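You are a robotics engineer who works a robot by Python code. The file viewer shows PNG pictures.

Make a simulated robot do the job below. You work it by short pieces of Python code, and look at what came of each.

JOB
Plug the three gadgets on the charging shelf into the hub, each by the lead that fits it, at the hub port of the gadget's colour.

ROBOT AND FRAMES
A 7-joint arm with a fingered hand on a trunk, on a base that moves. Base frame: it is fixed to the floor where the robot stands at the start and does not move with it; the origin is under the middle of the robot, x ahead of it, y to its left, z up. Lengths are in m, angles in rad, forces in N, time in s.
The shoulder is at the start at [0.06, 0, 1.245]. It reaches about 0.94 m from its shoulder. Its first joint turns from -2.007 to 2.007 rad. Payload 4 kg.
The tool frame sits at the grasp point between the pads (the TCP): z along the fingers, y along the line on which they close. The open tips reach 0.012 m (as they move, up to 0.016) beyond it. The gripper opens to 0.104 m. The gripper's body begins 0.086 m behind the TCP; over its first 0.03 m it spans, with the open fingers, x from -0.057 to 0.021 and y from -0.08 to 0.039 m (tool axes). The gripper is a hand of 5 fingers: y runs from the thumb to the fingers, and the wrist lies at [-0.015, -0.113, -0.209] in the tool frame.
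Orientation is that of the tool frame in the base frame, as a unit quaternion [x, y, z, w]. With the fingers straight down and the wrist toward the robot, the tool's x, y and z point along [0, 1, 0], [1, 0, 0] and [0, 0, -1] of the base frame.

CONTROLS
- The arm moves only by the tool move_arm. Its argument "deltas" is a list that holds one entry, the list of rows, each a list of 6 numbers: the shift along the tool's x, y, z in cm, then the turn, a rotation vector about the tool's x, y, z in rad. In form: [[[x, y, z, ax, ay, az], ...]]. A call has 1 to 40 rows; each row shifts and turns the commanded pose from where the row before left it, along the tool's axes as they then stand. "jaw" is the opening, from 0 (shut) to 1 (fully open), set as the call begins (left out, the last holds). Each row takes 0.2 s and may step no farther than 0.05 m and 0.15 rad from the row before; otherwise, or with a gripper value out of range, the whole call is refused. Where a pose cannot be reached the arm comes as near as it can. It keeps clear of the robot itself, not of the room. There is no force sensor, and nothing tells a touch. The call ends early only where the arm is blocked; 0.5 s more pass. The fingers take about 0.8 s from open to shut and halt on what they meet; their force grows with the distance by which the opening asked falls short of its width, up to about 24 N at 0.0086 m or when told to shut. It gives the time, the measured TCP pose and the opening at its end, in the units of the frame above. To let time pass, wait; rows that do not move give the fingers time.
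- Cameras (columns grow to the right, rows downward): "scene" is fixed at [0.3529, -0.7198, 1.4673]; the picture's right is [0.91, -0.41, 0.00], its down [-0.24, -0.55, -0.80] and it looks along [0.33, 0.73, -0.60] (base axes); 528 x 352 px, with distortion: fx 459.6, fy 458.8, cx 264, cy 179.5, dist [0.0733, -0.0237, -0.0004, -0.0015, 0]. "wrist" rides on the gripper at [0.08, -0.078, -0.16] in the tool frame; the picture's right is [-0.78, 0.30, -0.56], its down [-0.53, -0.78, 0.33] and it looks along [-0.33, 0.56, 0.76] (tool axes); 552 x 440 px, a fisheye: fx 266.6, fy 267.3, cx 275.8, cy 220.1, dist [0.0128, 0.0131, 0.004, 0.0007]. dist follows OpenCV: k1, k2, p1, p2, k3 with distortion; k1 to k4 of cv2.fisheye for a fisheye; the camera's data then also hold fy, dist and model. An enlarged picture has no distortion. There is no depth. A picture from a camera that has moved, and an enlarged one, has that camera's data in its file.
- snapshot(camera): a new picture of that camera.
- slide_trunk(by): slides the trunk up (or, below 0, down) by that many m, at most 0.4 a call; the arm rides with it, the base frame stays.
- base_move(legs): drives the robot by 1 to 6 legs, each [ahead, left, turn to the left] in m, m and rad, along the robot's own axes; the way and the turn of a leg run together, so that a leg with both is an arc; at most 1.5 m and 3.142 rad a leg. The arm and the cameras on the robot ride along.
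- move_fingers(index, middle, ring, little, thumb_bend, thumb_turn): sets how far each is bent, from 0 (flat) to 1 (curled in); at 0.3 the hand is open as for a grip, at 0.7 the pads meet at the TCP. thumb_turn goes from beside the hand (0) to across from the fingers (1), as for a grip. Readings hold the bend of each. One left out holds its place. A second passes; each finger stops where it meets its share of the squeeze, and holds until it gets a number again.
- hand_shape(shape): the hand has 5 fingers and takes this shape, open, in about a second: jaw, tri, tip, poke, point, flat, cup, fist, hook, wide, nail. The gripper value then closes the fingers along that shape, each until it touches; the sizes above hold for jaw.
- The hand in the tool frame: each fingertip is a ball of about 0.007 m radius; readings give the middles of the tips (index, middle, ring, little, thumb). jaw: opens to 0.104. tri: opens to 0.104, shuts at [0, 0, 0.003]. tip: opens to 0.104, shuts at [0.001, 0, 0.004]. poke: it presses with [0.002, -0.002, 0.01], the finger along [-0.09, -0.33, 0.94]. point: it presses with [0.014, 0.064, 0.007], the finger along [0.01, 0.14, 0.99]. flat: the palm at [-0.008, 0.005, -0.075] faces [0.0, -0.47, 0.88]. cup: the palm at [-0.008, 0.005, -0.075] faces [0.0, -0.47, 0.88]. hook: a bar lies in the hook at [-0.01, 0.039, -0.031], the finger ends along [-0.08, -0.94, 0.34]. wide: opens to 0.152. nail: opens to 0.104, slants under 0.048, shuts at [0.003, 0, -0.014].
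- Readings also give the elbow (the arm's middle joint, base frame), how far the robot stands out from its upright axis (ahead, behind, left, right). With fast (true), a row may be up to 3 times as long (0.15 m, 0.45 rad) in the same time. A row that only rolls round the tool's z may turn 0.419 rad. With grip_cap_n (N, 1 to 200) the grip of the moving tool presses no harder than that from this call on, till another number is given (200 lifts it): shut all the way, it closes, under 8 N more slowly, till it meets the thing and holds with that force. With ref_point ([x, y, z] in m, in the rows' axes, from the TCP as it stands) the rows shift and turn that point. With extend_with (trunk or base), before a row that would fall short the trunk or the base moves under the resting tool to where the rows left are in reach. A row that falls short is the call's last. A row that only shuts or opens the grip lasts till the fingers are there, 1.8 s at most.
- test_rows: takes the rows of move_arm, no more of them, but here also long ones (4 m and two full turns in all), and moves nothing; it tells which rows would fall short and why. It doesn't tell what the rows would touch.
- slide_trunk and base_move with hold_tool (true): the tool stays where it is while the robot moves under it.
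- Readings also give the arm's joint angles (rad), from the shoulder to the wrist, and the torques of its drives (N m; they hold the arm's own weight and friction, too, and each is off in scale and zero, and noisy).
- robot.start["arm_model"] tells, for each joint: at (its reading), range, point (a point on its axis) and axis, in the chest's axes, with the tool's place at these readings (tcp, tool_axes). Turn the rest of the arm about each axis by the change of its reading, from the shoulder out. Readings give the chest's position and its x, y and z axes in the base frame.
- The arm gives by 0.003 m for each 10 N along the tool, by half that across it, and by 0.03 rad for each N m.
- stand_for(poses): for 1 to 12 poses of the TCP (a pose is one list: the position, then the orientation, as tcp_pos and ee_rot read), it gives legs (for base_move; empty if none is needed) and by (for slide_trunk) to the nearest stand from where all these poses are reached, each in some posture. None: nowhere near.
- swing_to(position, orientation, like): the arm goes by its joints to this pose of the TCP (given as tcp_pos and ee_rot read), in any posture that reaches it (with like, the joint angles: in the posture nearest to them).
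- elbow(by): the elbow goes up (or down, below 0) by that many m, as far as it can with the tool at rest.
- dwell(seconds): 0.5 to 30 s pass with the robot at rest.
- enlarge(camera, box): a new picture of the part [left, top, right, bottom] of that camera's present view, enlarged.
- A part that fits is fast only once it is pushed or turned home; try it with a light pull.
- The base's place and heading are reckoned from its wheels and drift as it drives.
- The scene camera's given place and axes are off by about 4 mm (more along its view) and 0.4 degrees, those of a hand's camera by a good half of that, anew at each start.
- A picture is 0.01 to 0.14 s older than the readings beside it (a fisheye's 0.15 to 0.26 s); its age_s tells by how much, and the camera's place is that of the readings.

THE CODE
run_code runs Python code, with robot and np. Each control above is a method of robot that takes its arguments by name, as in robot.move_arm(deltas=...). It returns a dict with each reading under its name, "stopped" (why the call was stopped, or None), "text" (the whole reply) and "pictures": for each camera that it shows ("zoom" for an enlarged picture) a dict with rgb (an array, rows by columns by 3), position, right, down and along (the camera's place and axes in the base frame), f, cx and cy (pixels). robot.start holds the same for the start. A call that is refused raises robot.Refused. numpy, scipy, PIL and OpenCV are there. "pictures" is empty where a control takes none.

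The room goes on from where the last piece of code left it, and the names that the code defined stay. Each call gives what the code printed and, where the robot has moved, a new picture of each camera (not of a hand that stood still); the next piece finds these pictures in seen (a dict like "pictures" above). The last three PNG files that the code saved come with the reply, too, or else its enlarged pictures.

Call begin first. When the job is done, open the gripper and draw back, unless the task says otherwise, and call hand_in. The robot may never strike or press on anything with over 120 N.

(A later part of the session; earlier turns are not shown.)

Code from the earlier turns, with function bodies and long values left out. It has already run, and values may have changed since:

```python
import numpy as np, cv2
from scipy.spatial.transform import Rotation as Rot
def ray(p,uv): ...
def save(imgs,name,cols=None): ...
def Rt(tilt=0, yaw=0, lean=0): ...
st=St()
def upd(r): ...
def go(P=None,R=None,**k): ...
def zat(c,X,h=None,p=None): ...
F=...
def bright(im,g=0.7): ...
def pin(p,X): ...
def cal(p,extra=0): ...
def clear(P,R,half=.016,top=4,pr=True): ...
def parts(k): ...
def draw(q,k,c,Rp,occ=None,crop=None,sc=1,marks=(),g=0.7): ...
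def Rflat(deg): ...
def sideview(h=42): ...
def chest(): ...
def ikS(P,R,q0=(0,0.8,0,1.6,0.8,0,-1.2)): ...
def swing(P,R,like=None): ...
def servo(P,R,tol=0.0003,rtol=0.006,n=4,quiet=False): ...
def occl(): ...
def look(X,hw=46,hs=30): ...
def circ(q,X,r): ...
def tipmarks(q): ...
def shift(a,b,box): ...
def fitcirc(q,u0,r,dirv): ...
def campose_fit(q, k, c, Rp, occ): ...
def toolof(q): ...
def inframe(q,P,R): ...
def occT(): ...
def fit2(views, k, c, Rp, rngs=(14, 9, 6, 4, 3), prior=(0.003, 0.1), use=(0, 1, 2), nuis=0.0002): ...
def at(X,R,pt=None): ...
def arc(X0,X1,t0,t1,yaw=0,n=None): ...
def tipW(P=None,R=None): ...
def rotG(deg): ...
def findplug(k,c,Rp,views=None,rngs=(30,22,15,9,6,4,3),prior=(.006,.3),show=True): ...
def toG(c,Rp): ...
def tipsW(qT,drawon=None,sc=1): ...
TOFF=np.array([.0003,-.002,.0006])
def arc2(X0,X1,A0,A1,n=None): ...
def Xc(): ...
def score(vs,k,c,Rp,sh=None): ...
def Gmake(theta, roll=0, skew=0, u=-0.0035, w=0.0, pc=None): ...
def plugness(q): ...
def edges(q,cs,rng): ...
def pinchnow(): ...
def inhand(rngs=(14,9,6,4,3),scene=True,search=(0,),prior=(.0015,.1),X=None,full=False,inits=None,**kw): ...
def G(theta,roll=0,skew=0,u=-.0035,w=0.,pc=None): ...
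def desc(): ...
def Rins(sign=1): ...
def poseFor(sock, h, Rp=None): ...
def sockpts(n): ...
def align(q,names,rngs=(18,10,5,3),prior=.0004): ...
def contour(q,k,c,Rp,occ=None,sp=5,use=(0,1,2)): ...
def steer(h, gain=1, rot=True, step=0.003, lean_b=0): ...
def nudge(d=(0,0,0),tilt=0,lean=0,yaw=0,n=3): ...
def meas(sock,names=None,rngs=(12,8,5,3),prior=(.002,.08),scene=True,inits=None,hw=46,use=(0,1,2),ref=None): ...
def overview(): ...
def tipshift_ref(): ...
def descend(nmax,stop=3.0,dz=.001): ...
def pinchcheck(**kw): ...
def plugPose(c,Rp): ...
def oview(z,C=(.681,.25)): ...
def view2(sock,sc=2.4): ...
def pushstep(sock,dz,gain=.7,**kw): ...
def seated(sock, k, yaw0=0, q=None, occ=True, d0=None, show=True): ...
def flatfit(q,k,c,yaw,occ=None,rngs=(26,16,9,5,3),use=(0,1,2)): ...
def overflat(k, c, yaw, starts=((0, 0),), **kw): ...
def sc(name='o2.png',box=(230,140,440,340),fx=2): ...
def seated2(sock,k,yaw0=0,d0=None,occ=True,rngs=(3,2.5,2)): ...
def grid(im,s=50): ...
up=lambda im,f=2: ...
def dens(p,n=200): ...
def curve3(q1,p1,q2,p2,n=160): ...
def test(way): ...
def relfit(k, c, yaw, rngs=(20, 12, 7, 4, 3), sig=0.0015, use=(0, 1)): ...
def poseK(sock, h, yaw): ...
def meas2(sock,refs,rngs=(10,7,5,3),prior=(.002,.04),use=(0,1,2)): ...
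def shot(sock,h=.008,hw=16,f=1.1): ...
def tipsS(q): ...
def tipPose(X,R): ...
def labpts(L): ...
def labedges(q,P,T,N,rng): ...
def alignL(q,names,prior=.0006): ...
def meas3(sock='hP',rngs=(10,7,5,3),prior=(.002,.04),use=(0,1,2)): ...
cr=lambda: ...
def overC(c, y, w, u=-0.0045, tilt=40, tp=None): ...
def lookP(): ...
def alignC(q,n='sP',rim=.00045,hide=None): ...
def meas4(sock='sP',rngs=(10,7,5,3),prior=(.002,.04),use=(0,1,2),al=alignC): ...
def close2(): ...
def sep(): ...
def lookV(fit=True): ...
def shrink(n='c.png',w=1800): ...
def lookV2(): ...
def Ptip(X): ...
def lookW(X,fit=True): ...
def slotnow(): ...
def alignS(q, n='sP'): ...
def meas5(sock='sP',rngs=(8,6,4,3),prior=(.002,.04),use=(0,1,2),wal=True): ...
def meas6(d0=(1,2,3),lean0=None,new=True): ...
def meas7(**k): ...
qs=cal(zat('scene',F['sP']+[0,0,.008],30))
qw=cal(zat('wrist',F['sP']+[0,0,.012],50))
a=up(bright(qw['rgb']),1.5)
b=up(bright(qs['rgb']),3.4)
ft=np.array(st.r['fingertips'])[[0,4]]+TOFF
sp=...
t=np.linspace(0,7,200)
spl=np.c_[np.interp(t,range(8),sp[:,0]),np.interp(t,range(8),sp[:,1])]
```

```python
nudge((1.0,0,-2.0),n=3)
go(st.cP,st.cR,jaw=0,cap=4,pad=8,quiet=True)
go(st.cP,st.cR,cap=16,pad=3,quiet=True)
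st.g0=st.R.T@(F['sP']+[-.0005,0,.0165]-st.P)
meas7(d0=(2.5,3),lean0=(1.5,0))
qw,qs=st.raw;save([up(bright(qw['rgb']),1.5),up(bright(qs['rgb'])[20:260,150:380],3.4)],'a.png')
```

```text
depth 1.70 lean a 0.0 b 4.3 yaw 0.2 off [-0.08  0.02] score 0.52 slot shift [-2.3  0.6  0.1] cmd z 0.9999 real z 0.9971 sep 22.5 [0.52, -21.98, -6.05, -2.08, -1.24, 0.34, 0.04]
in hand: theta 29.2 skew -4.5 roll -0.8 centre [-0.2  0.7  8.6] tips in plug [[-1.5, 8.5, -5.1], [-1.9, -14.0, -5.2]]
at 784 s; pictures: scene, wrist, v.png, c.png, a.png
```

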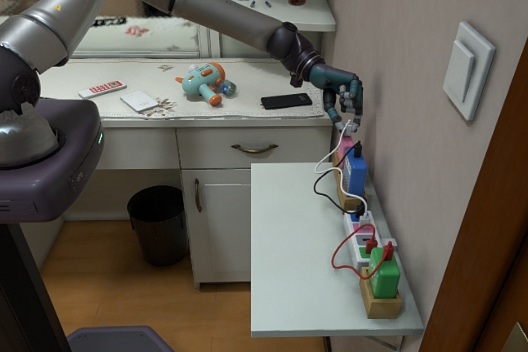

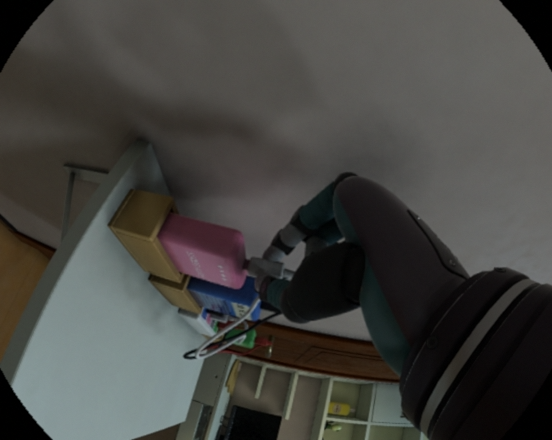

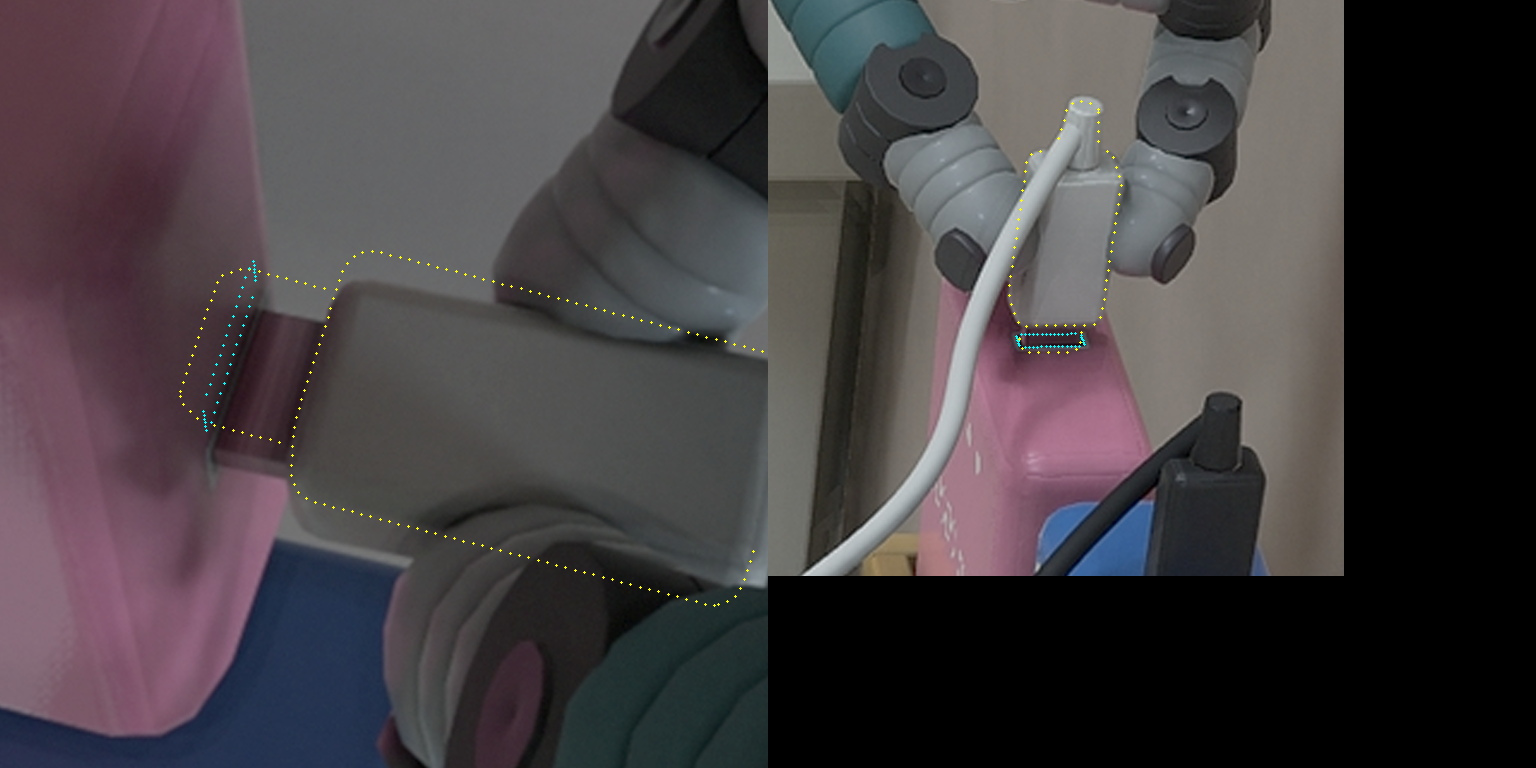

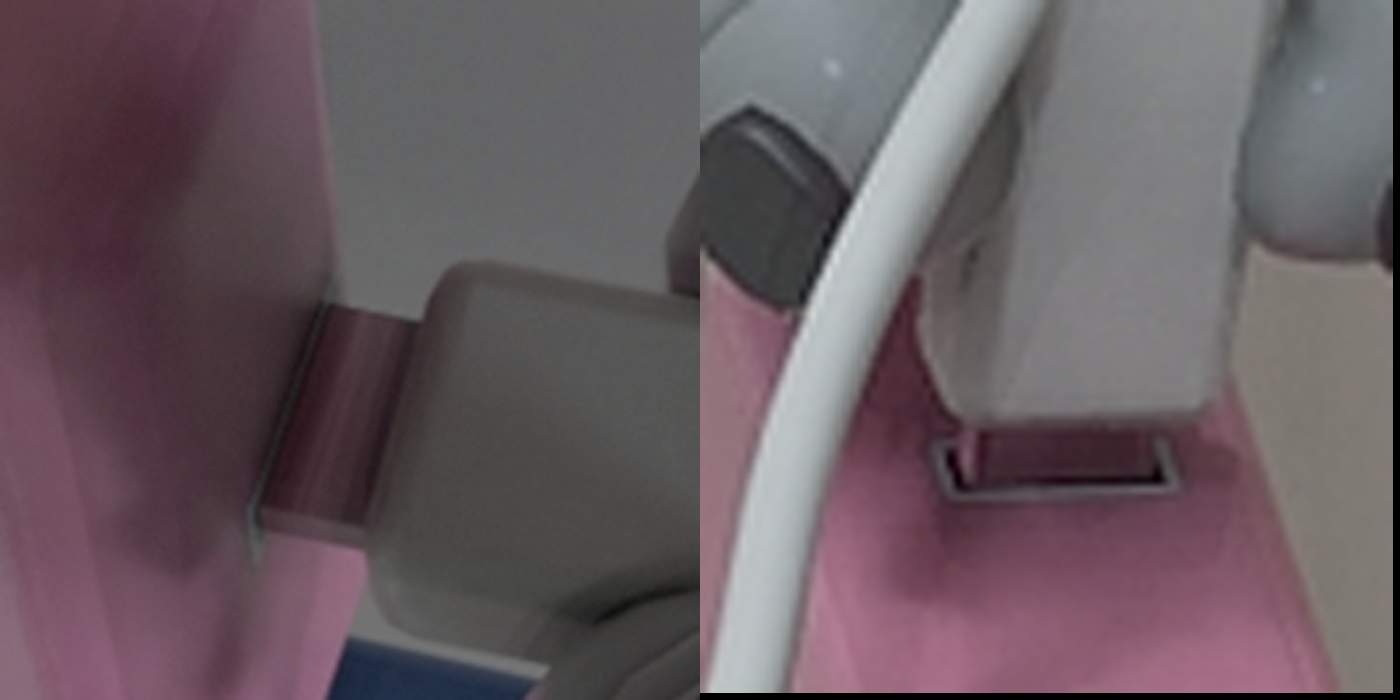

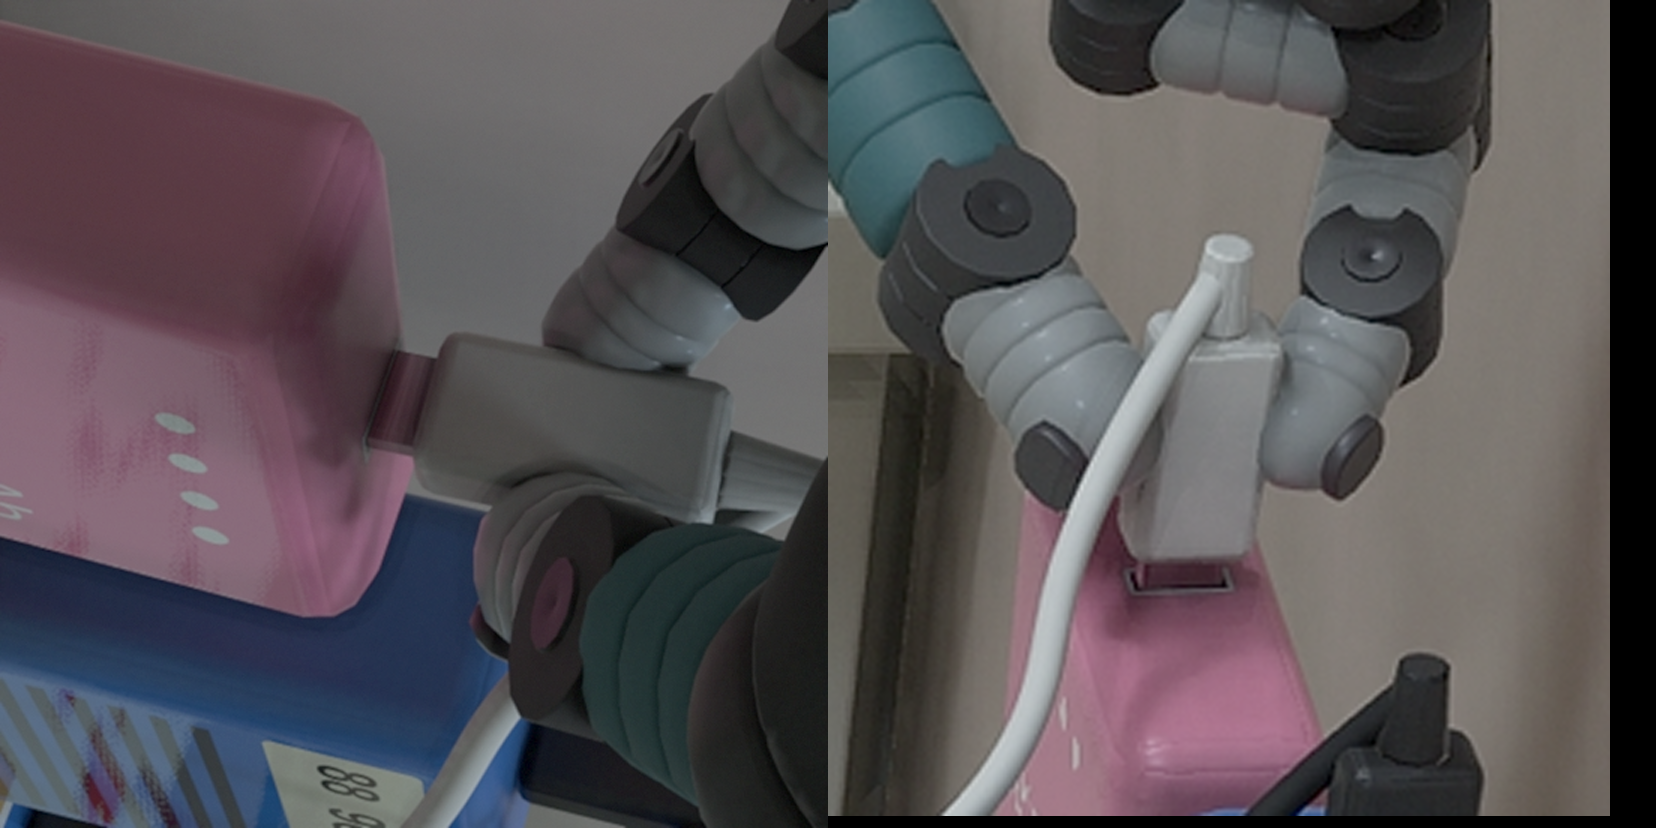

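```python
nudge((.4,0,-2.5),lean=4.5,n=6)
st.g0=np.array([-.0005,-.0018,.0055])
meas7(d0=(2.5,3.2),lean0=(0,0))
```

```text
depth 2.70 lean a 1.6 b 0.2 yaw 0.2 off [-0.04  0.02] score 0.78 slot shift [-0.7  0.2  0.1] cmd z 0.9976 real z 0.9960 sep 22.4 [0.25, -20.04, -4.87, -1.62, -0.42, 0.24, 0.13]
in hand: theta 33.4 skew -7.4 roll -0.3 centre [ 0.1 -1.7  5.3] tips in plug [[-1.0, 10.9, -2.0], [-1.5, -11.4, -1.2]]
at 786 s; pictures: scene, wrist, v.png, c.png
```

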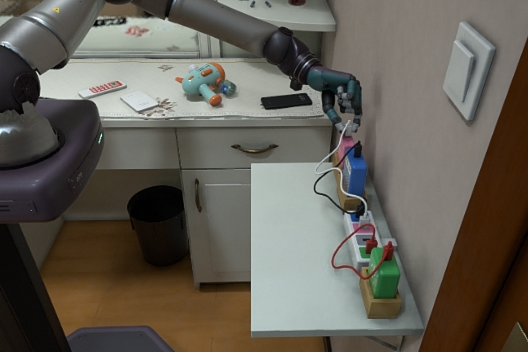

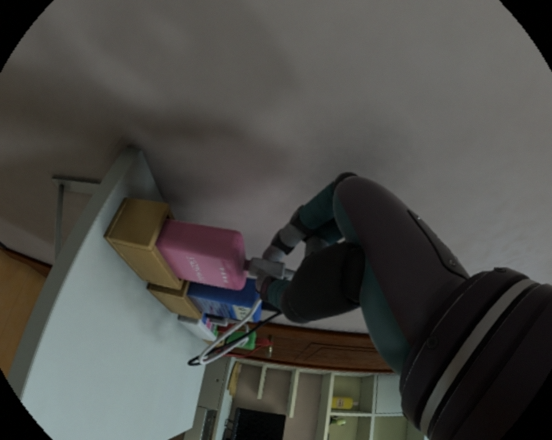

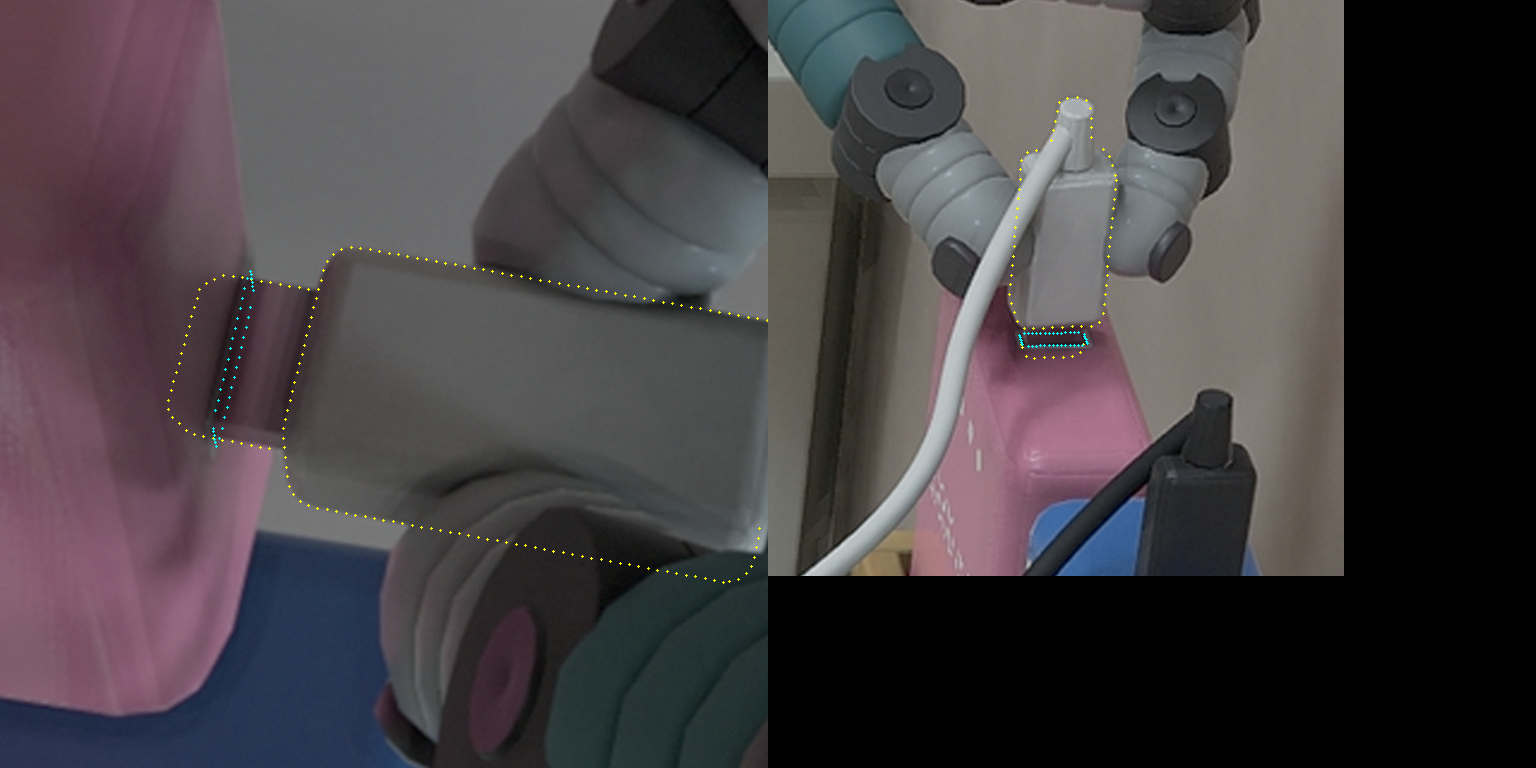

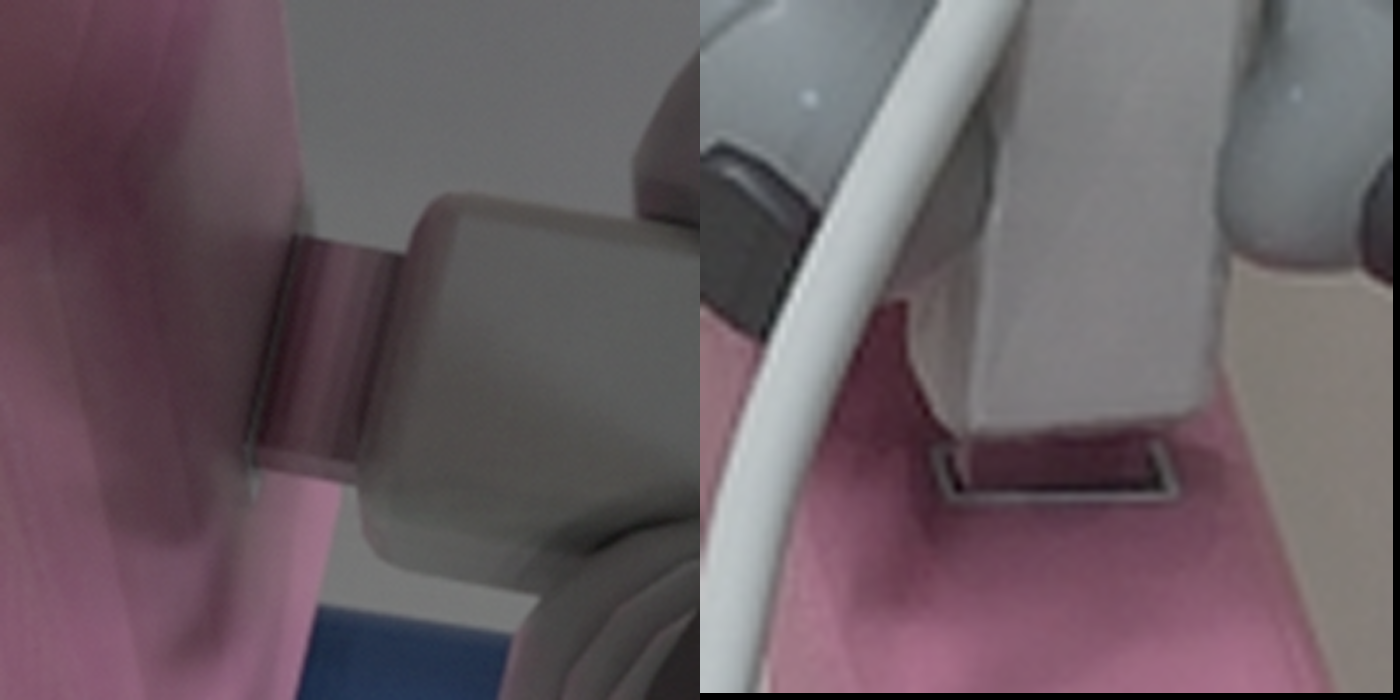

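```python
go(st.cP,st.cR,cap=18,quiet=True)
nudge((0,0,-4),lean=.5,n=6)
st.g0=st.g0+[-.0008,0,-.0004]
meas7(d0=(3,4.5,6.5),lean0=(0,0))
```

```text
depth 3.37 lean a 0.8 b -5.9 yaw 0.1 off [ 0.01 -0.01] score 0.58 slot shift [-1.2  0.3  0.1] cmd z 0.9936 real z 0.9935 sep 20.8 [0.47, -18.68, -3.3, -0.59, 0.47, 0.28, 0.17]
in hand: theta 39.5 skew -8.7 roll 0.5 centre [-0.7 -1.6  4.4] tips in plug [[1.2, 10.4, -1.7], [-2.2, -9.9, 0.6]]
at 789 s; pictures: scene, wrist, v.png, c.png
```

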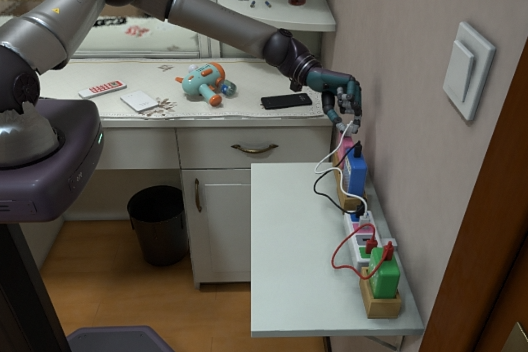

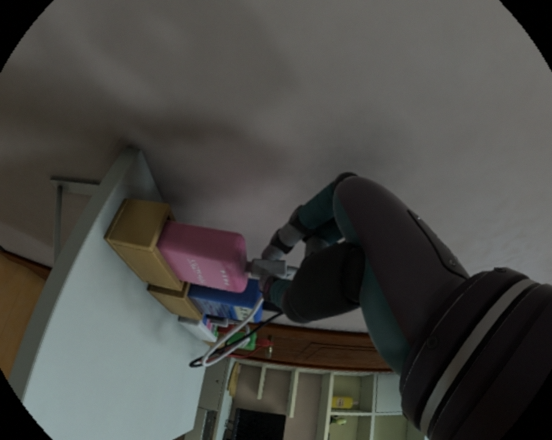

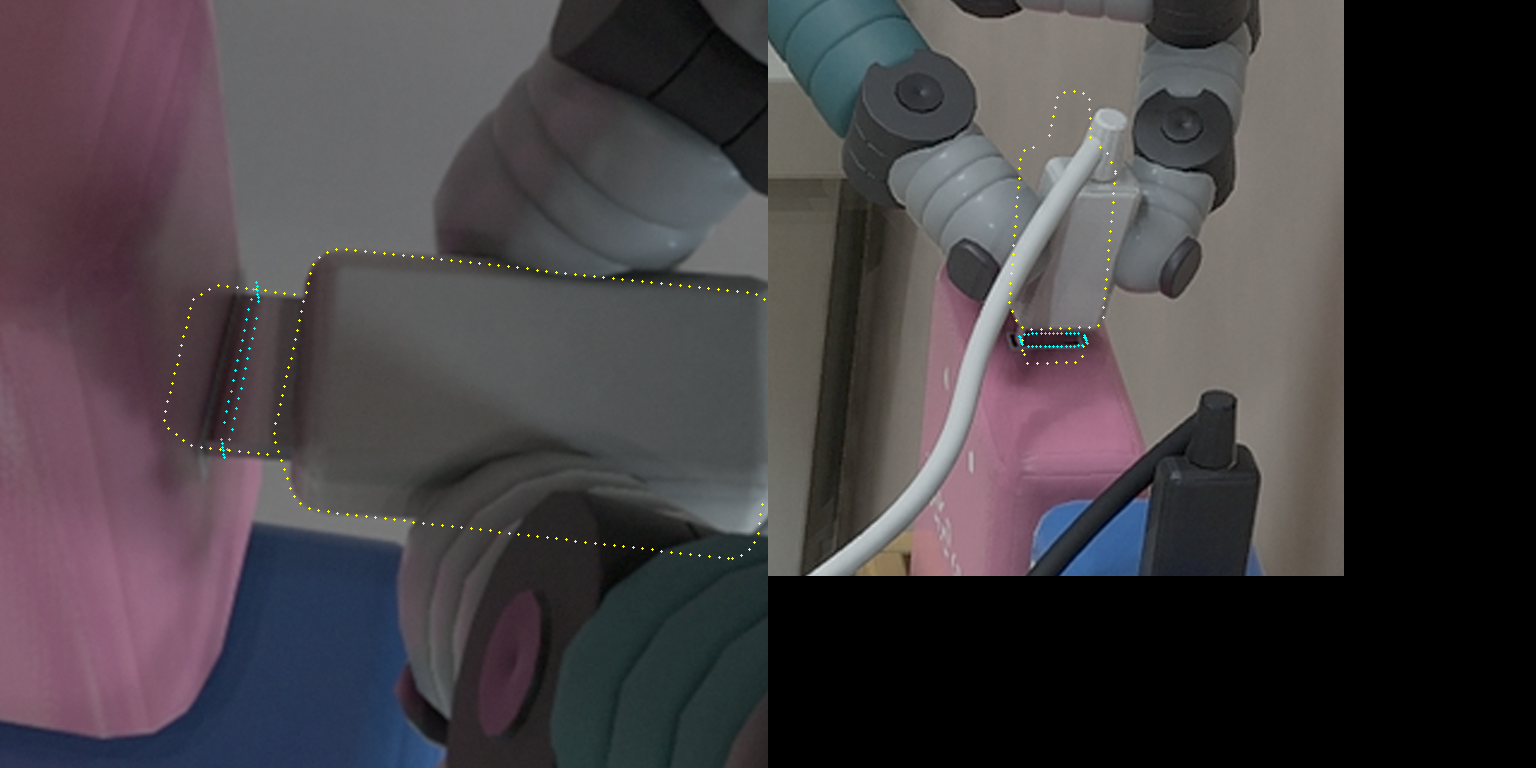

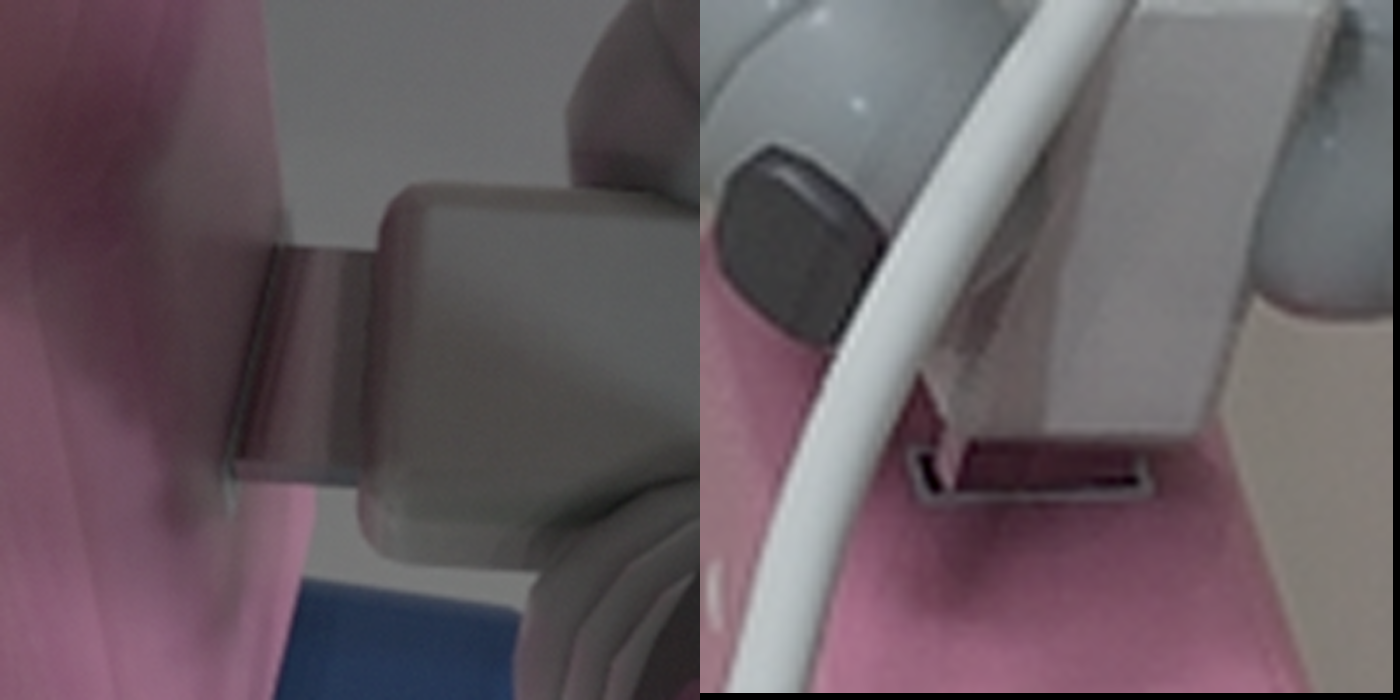

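```python
go(st.cP,st.cR,cap=10,quiet=True)
nudge((0,.5,2.5),lean=1.5,n=5)
def meas8(las=(-4,0,4),d0=(2.5,3.5),pics=True):
    import io,contextlib
    g0=st.g0.copy();res=[]
    for i,la in enumerate(las):
        st.g0=g0.copy();b=io.StringIO()
        with contextlib.redirect_stdout(b): meas6(d0=d0,lean0=(la,0),new=i==0)
        t=b.getvalue();res.append((float(t.split('score ')[1].split()[0]),t,st.g0,st.gc,st.gR,st.wc,st.wR,st.vsW))
    s,t,st.g0,st.gc,st.gR,st.wc,st.wR,st.vsW=max(res,key=lambda r:r[0]);print(t,end='')
    if pics: save(view2('sP'),'v.png');save(close2(),'c.png')
st.g0=np.array([-.0003,-.0015,.0052]);meas8()
```

```text
depth 2.82 lean a 0.0 b 2.6 yaw 0.1 off [-0.04  0.01] score 0.77 slot shift [-1.   0.2 -0. ] cmd z 0.9961 real z 0.9948 sep 23.4 [0.33, -19.33, -4.63, -1.2, -0.22, 0.21, 0.16]
in hand: theta 30.9 skew -11.0 roll -1.1 centre [-0.8 -1.3  4.9] tips in plug [[-1.5, 12.1, -1.1], [-1.6, -11.2, -0.4]]
at 792 s; pictures: scene, wrist, v.png, c.png
```

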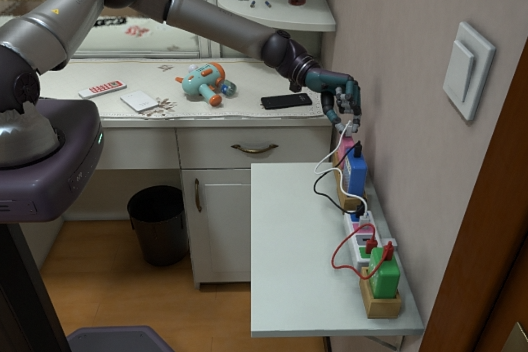

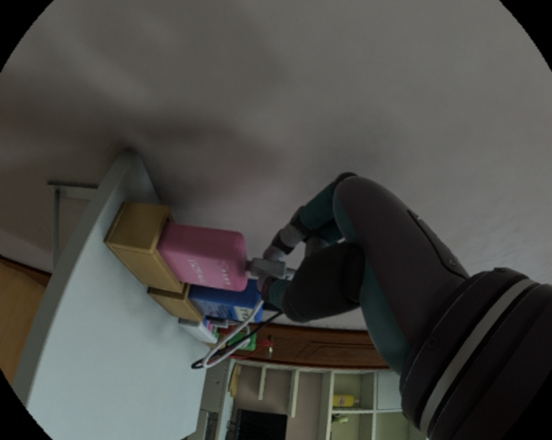

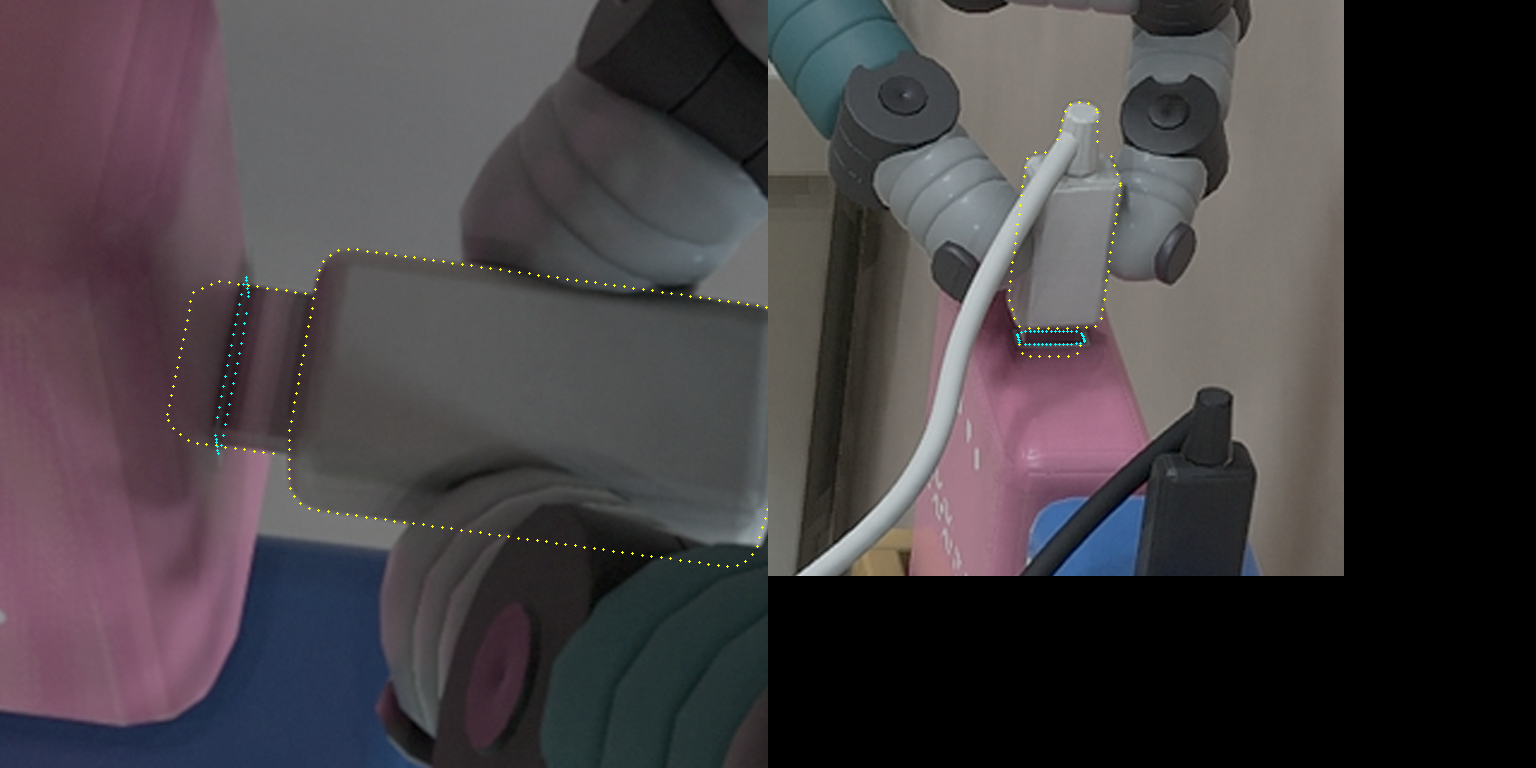

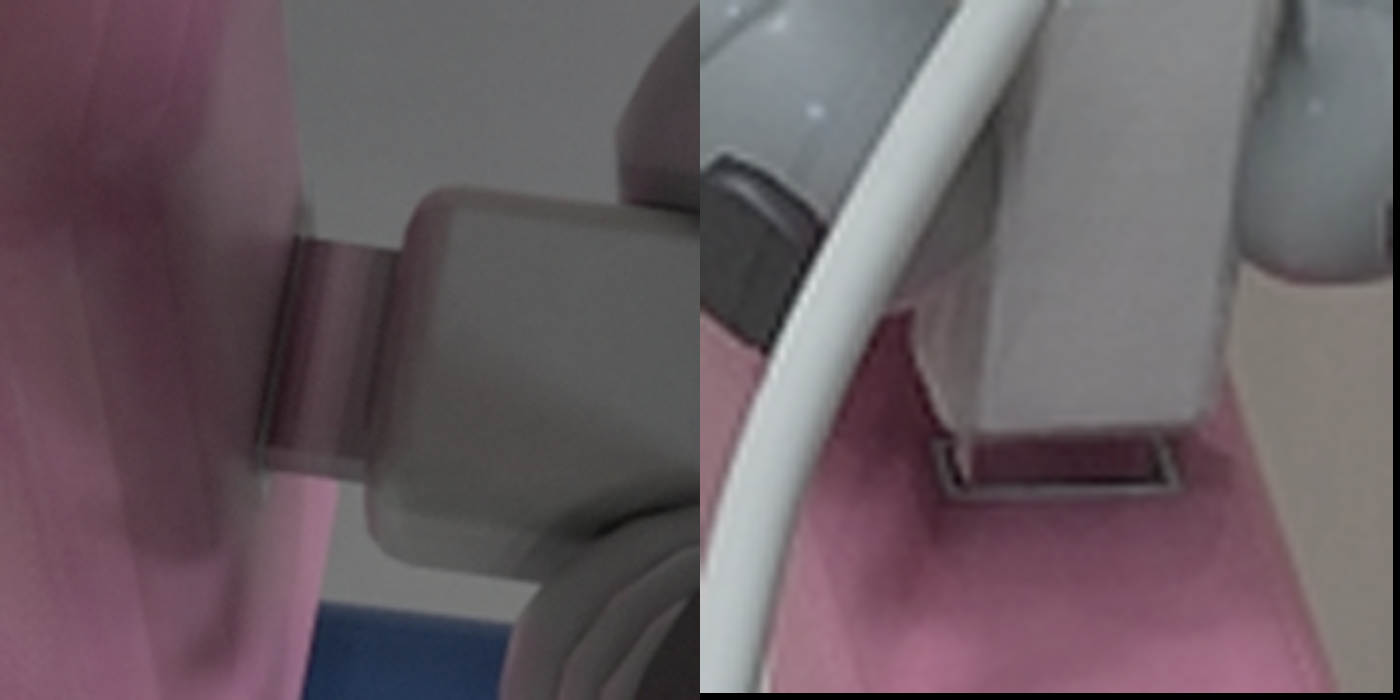

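```python
go(st.cP,st.cR,cap=11,quiet=True)
nudge((-.5,1.2,-3),lean=3,n=6)
st.g0=st.g0+[-.0006,0,-.0003];meas8(d0=(3,5,6.5))
```

```text
depth 2.96 lean a 0.0 b 0.6 yaw 0.4 off [-0.03  0.  ] score 0.73 slot shift [-0.5  0.1 -0. ] cmd z 0.9931 real z 0.9940 sep 22.2 [0.46, -18.35, -3.68, -0.91, 0.48, -0.06, 0.23]
in hand: theta 32.8 skew -14.2 roll -0.5 centre [-1.3 -0.9  4.4] tips in plug [[0.4, 10.7, -1.0], [-0.2, -11.5, -0.3]]
at 794 s; pictures: scene, wrist, v.png, c.png
```

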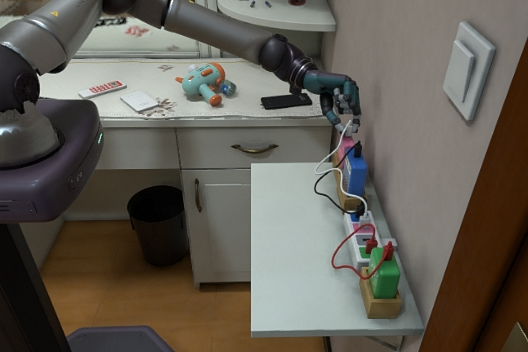

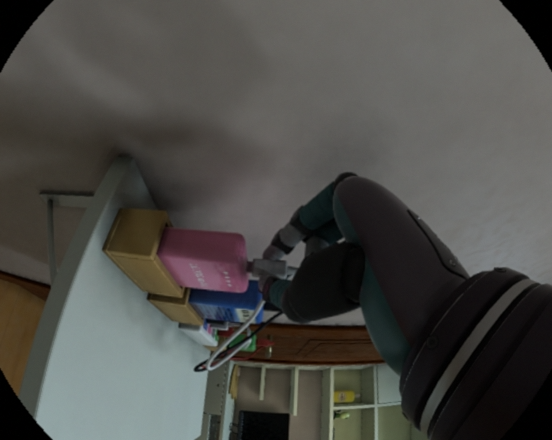

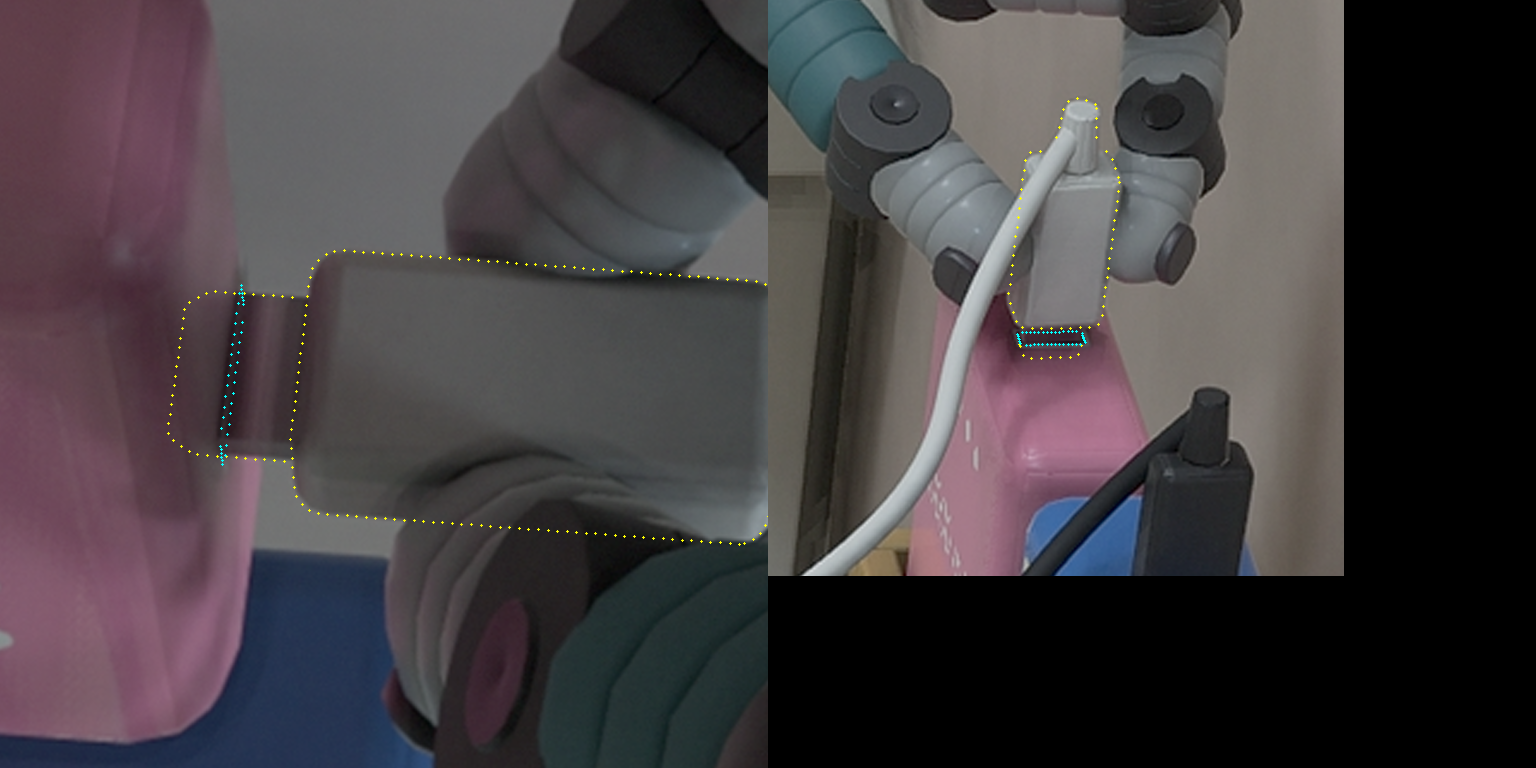

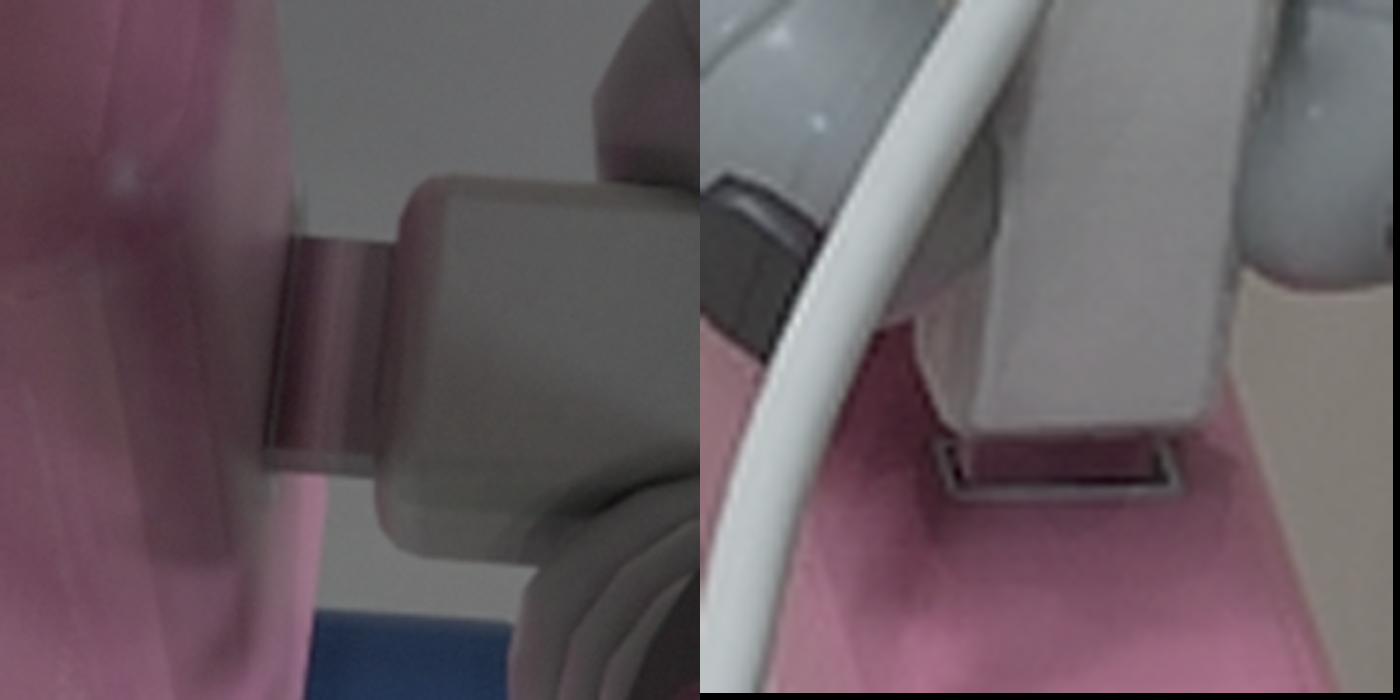

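```python
go(st.cP,st.cR,cap=12,quiet=True)
nudge((-.6,.4,-3),lean=3,n=6)
st.g0=st.g0+[-.0006,0,-.0003];meas8(d0=(3,5,6.5))
```

```text
depth 5.34 lean a -2.1 b 4.6 yaw -0.0 off [ 0.06 -0.01] score 0.71 slot shift [-0.5  0.1 -0. ] cmd z 0.9901 real z 0.9924 sep 21.9 [0.27, -17.19, -2.36, -0.48, 1.21, -0.31, 0.32]
in hand: theta 28.2 skew -19.1 roll -2.6 centre [-2.3 -0.3  4.1] tips in plug [[-1.0, 11.4, -0.1], [2.1, -10.3, -0.1]]
at 797 s; pictures: scene, wrist, v.png, c.png
```

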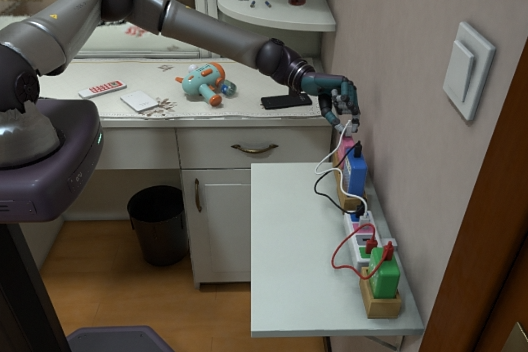

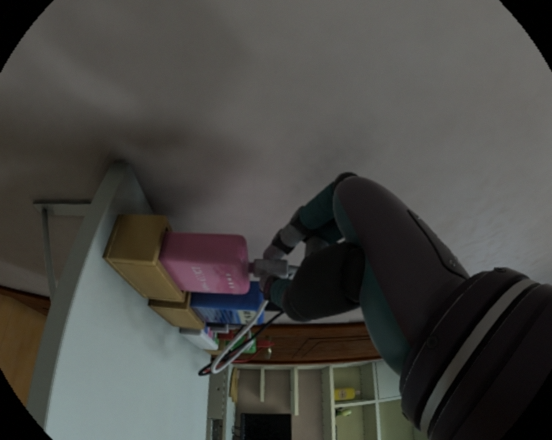

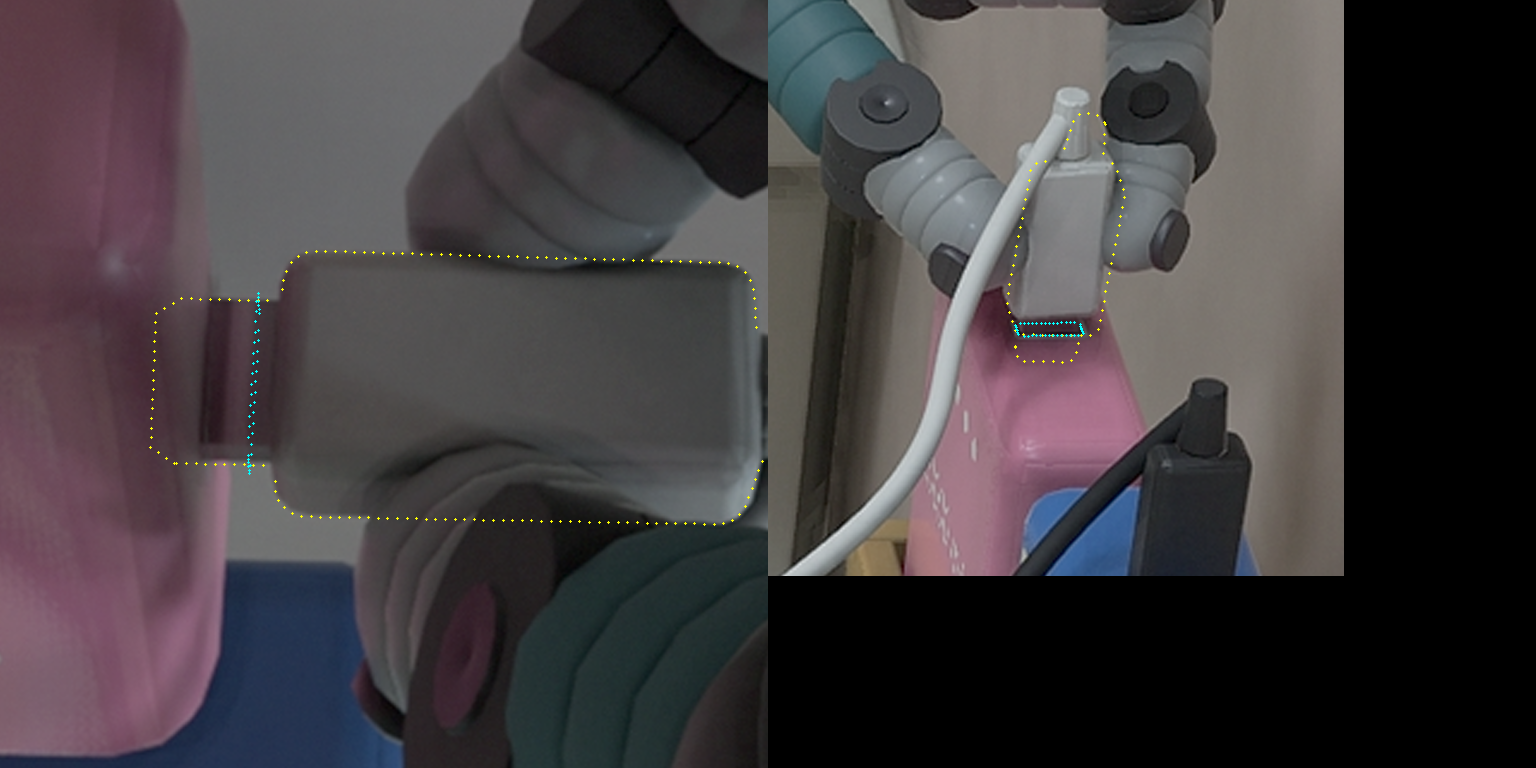

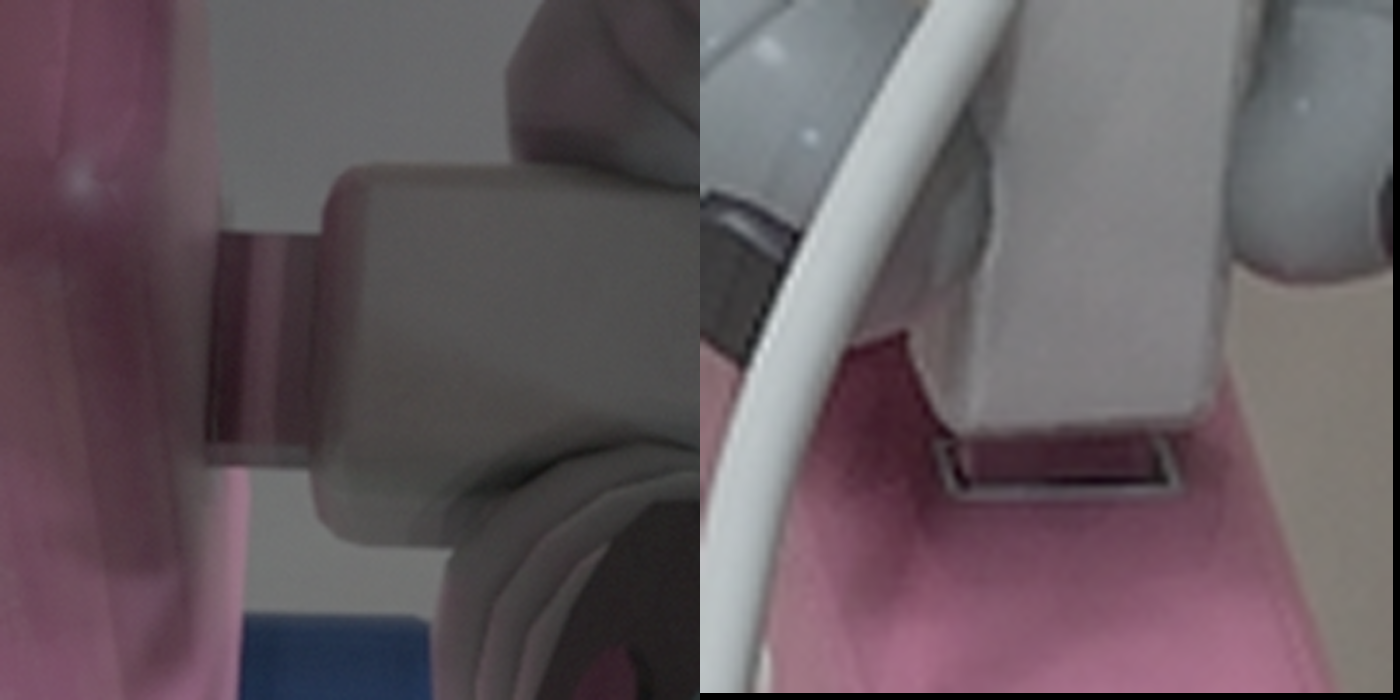

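```python
go(st.cP,st.cR,cap=13,quiet=True)
nudge((-.3,.2,-3),lean=2.3,n=6)
st.g0=st.g0+[-.0006,0,-.0003];meas8(d0=(3,),las=(0,))
```

```text
depth 1.74 lean a -1.9 b 8.3 yaw 0.1 off [-0.03  0.02] score 0.47 slot shift [-0.9  0.2 -0.1] cmd z 0.9871 real z 0.9901 sep 21.9 [0.01, -17.0, -1.84, -0.28, 1.43, -0.23, 0.27]
in hand: theta 24.4 skew -21.0 roll -3.7 centre [-3.6  0.8  5.8] tips in plug [[2.9, 11.4, -4.0], [0.5, -10.4, -2.7]]
at 799 s; pictures: scene, wrist, v.png, c.png
```

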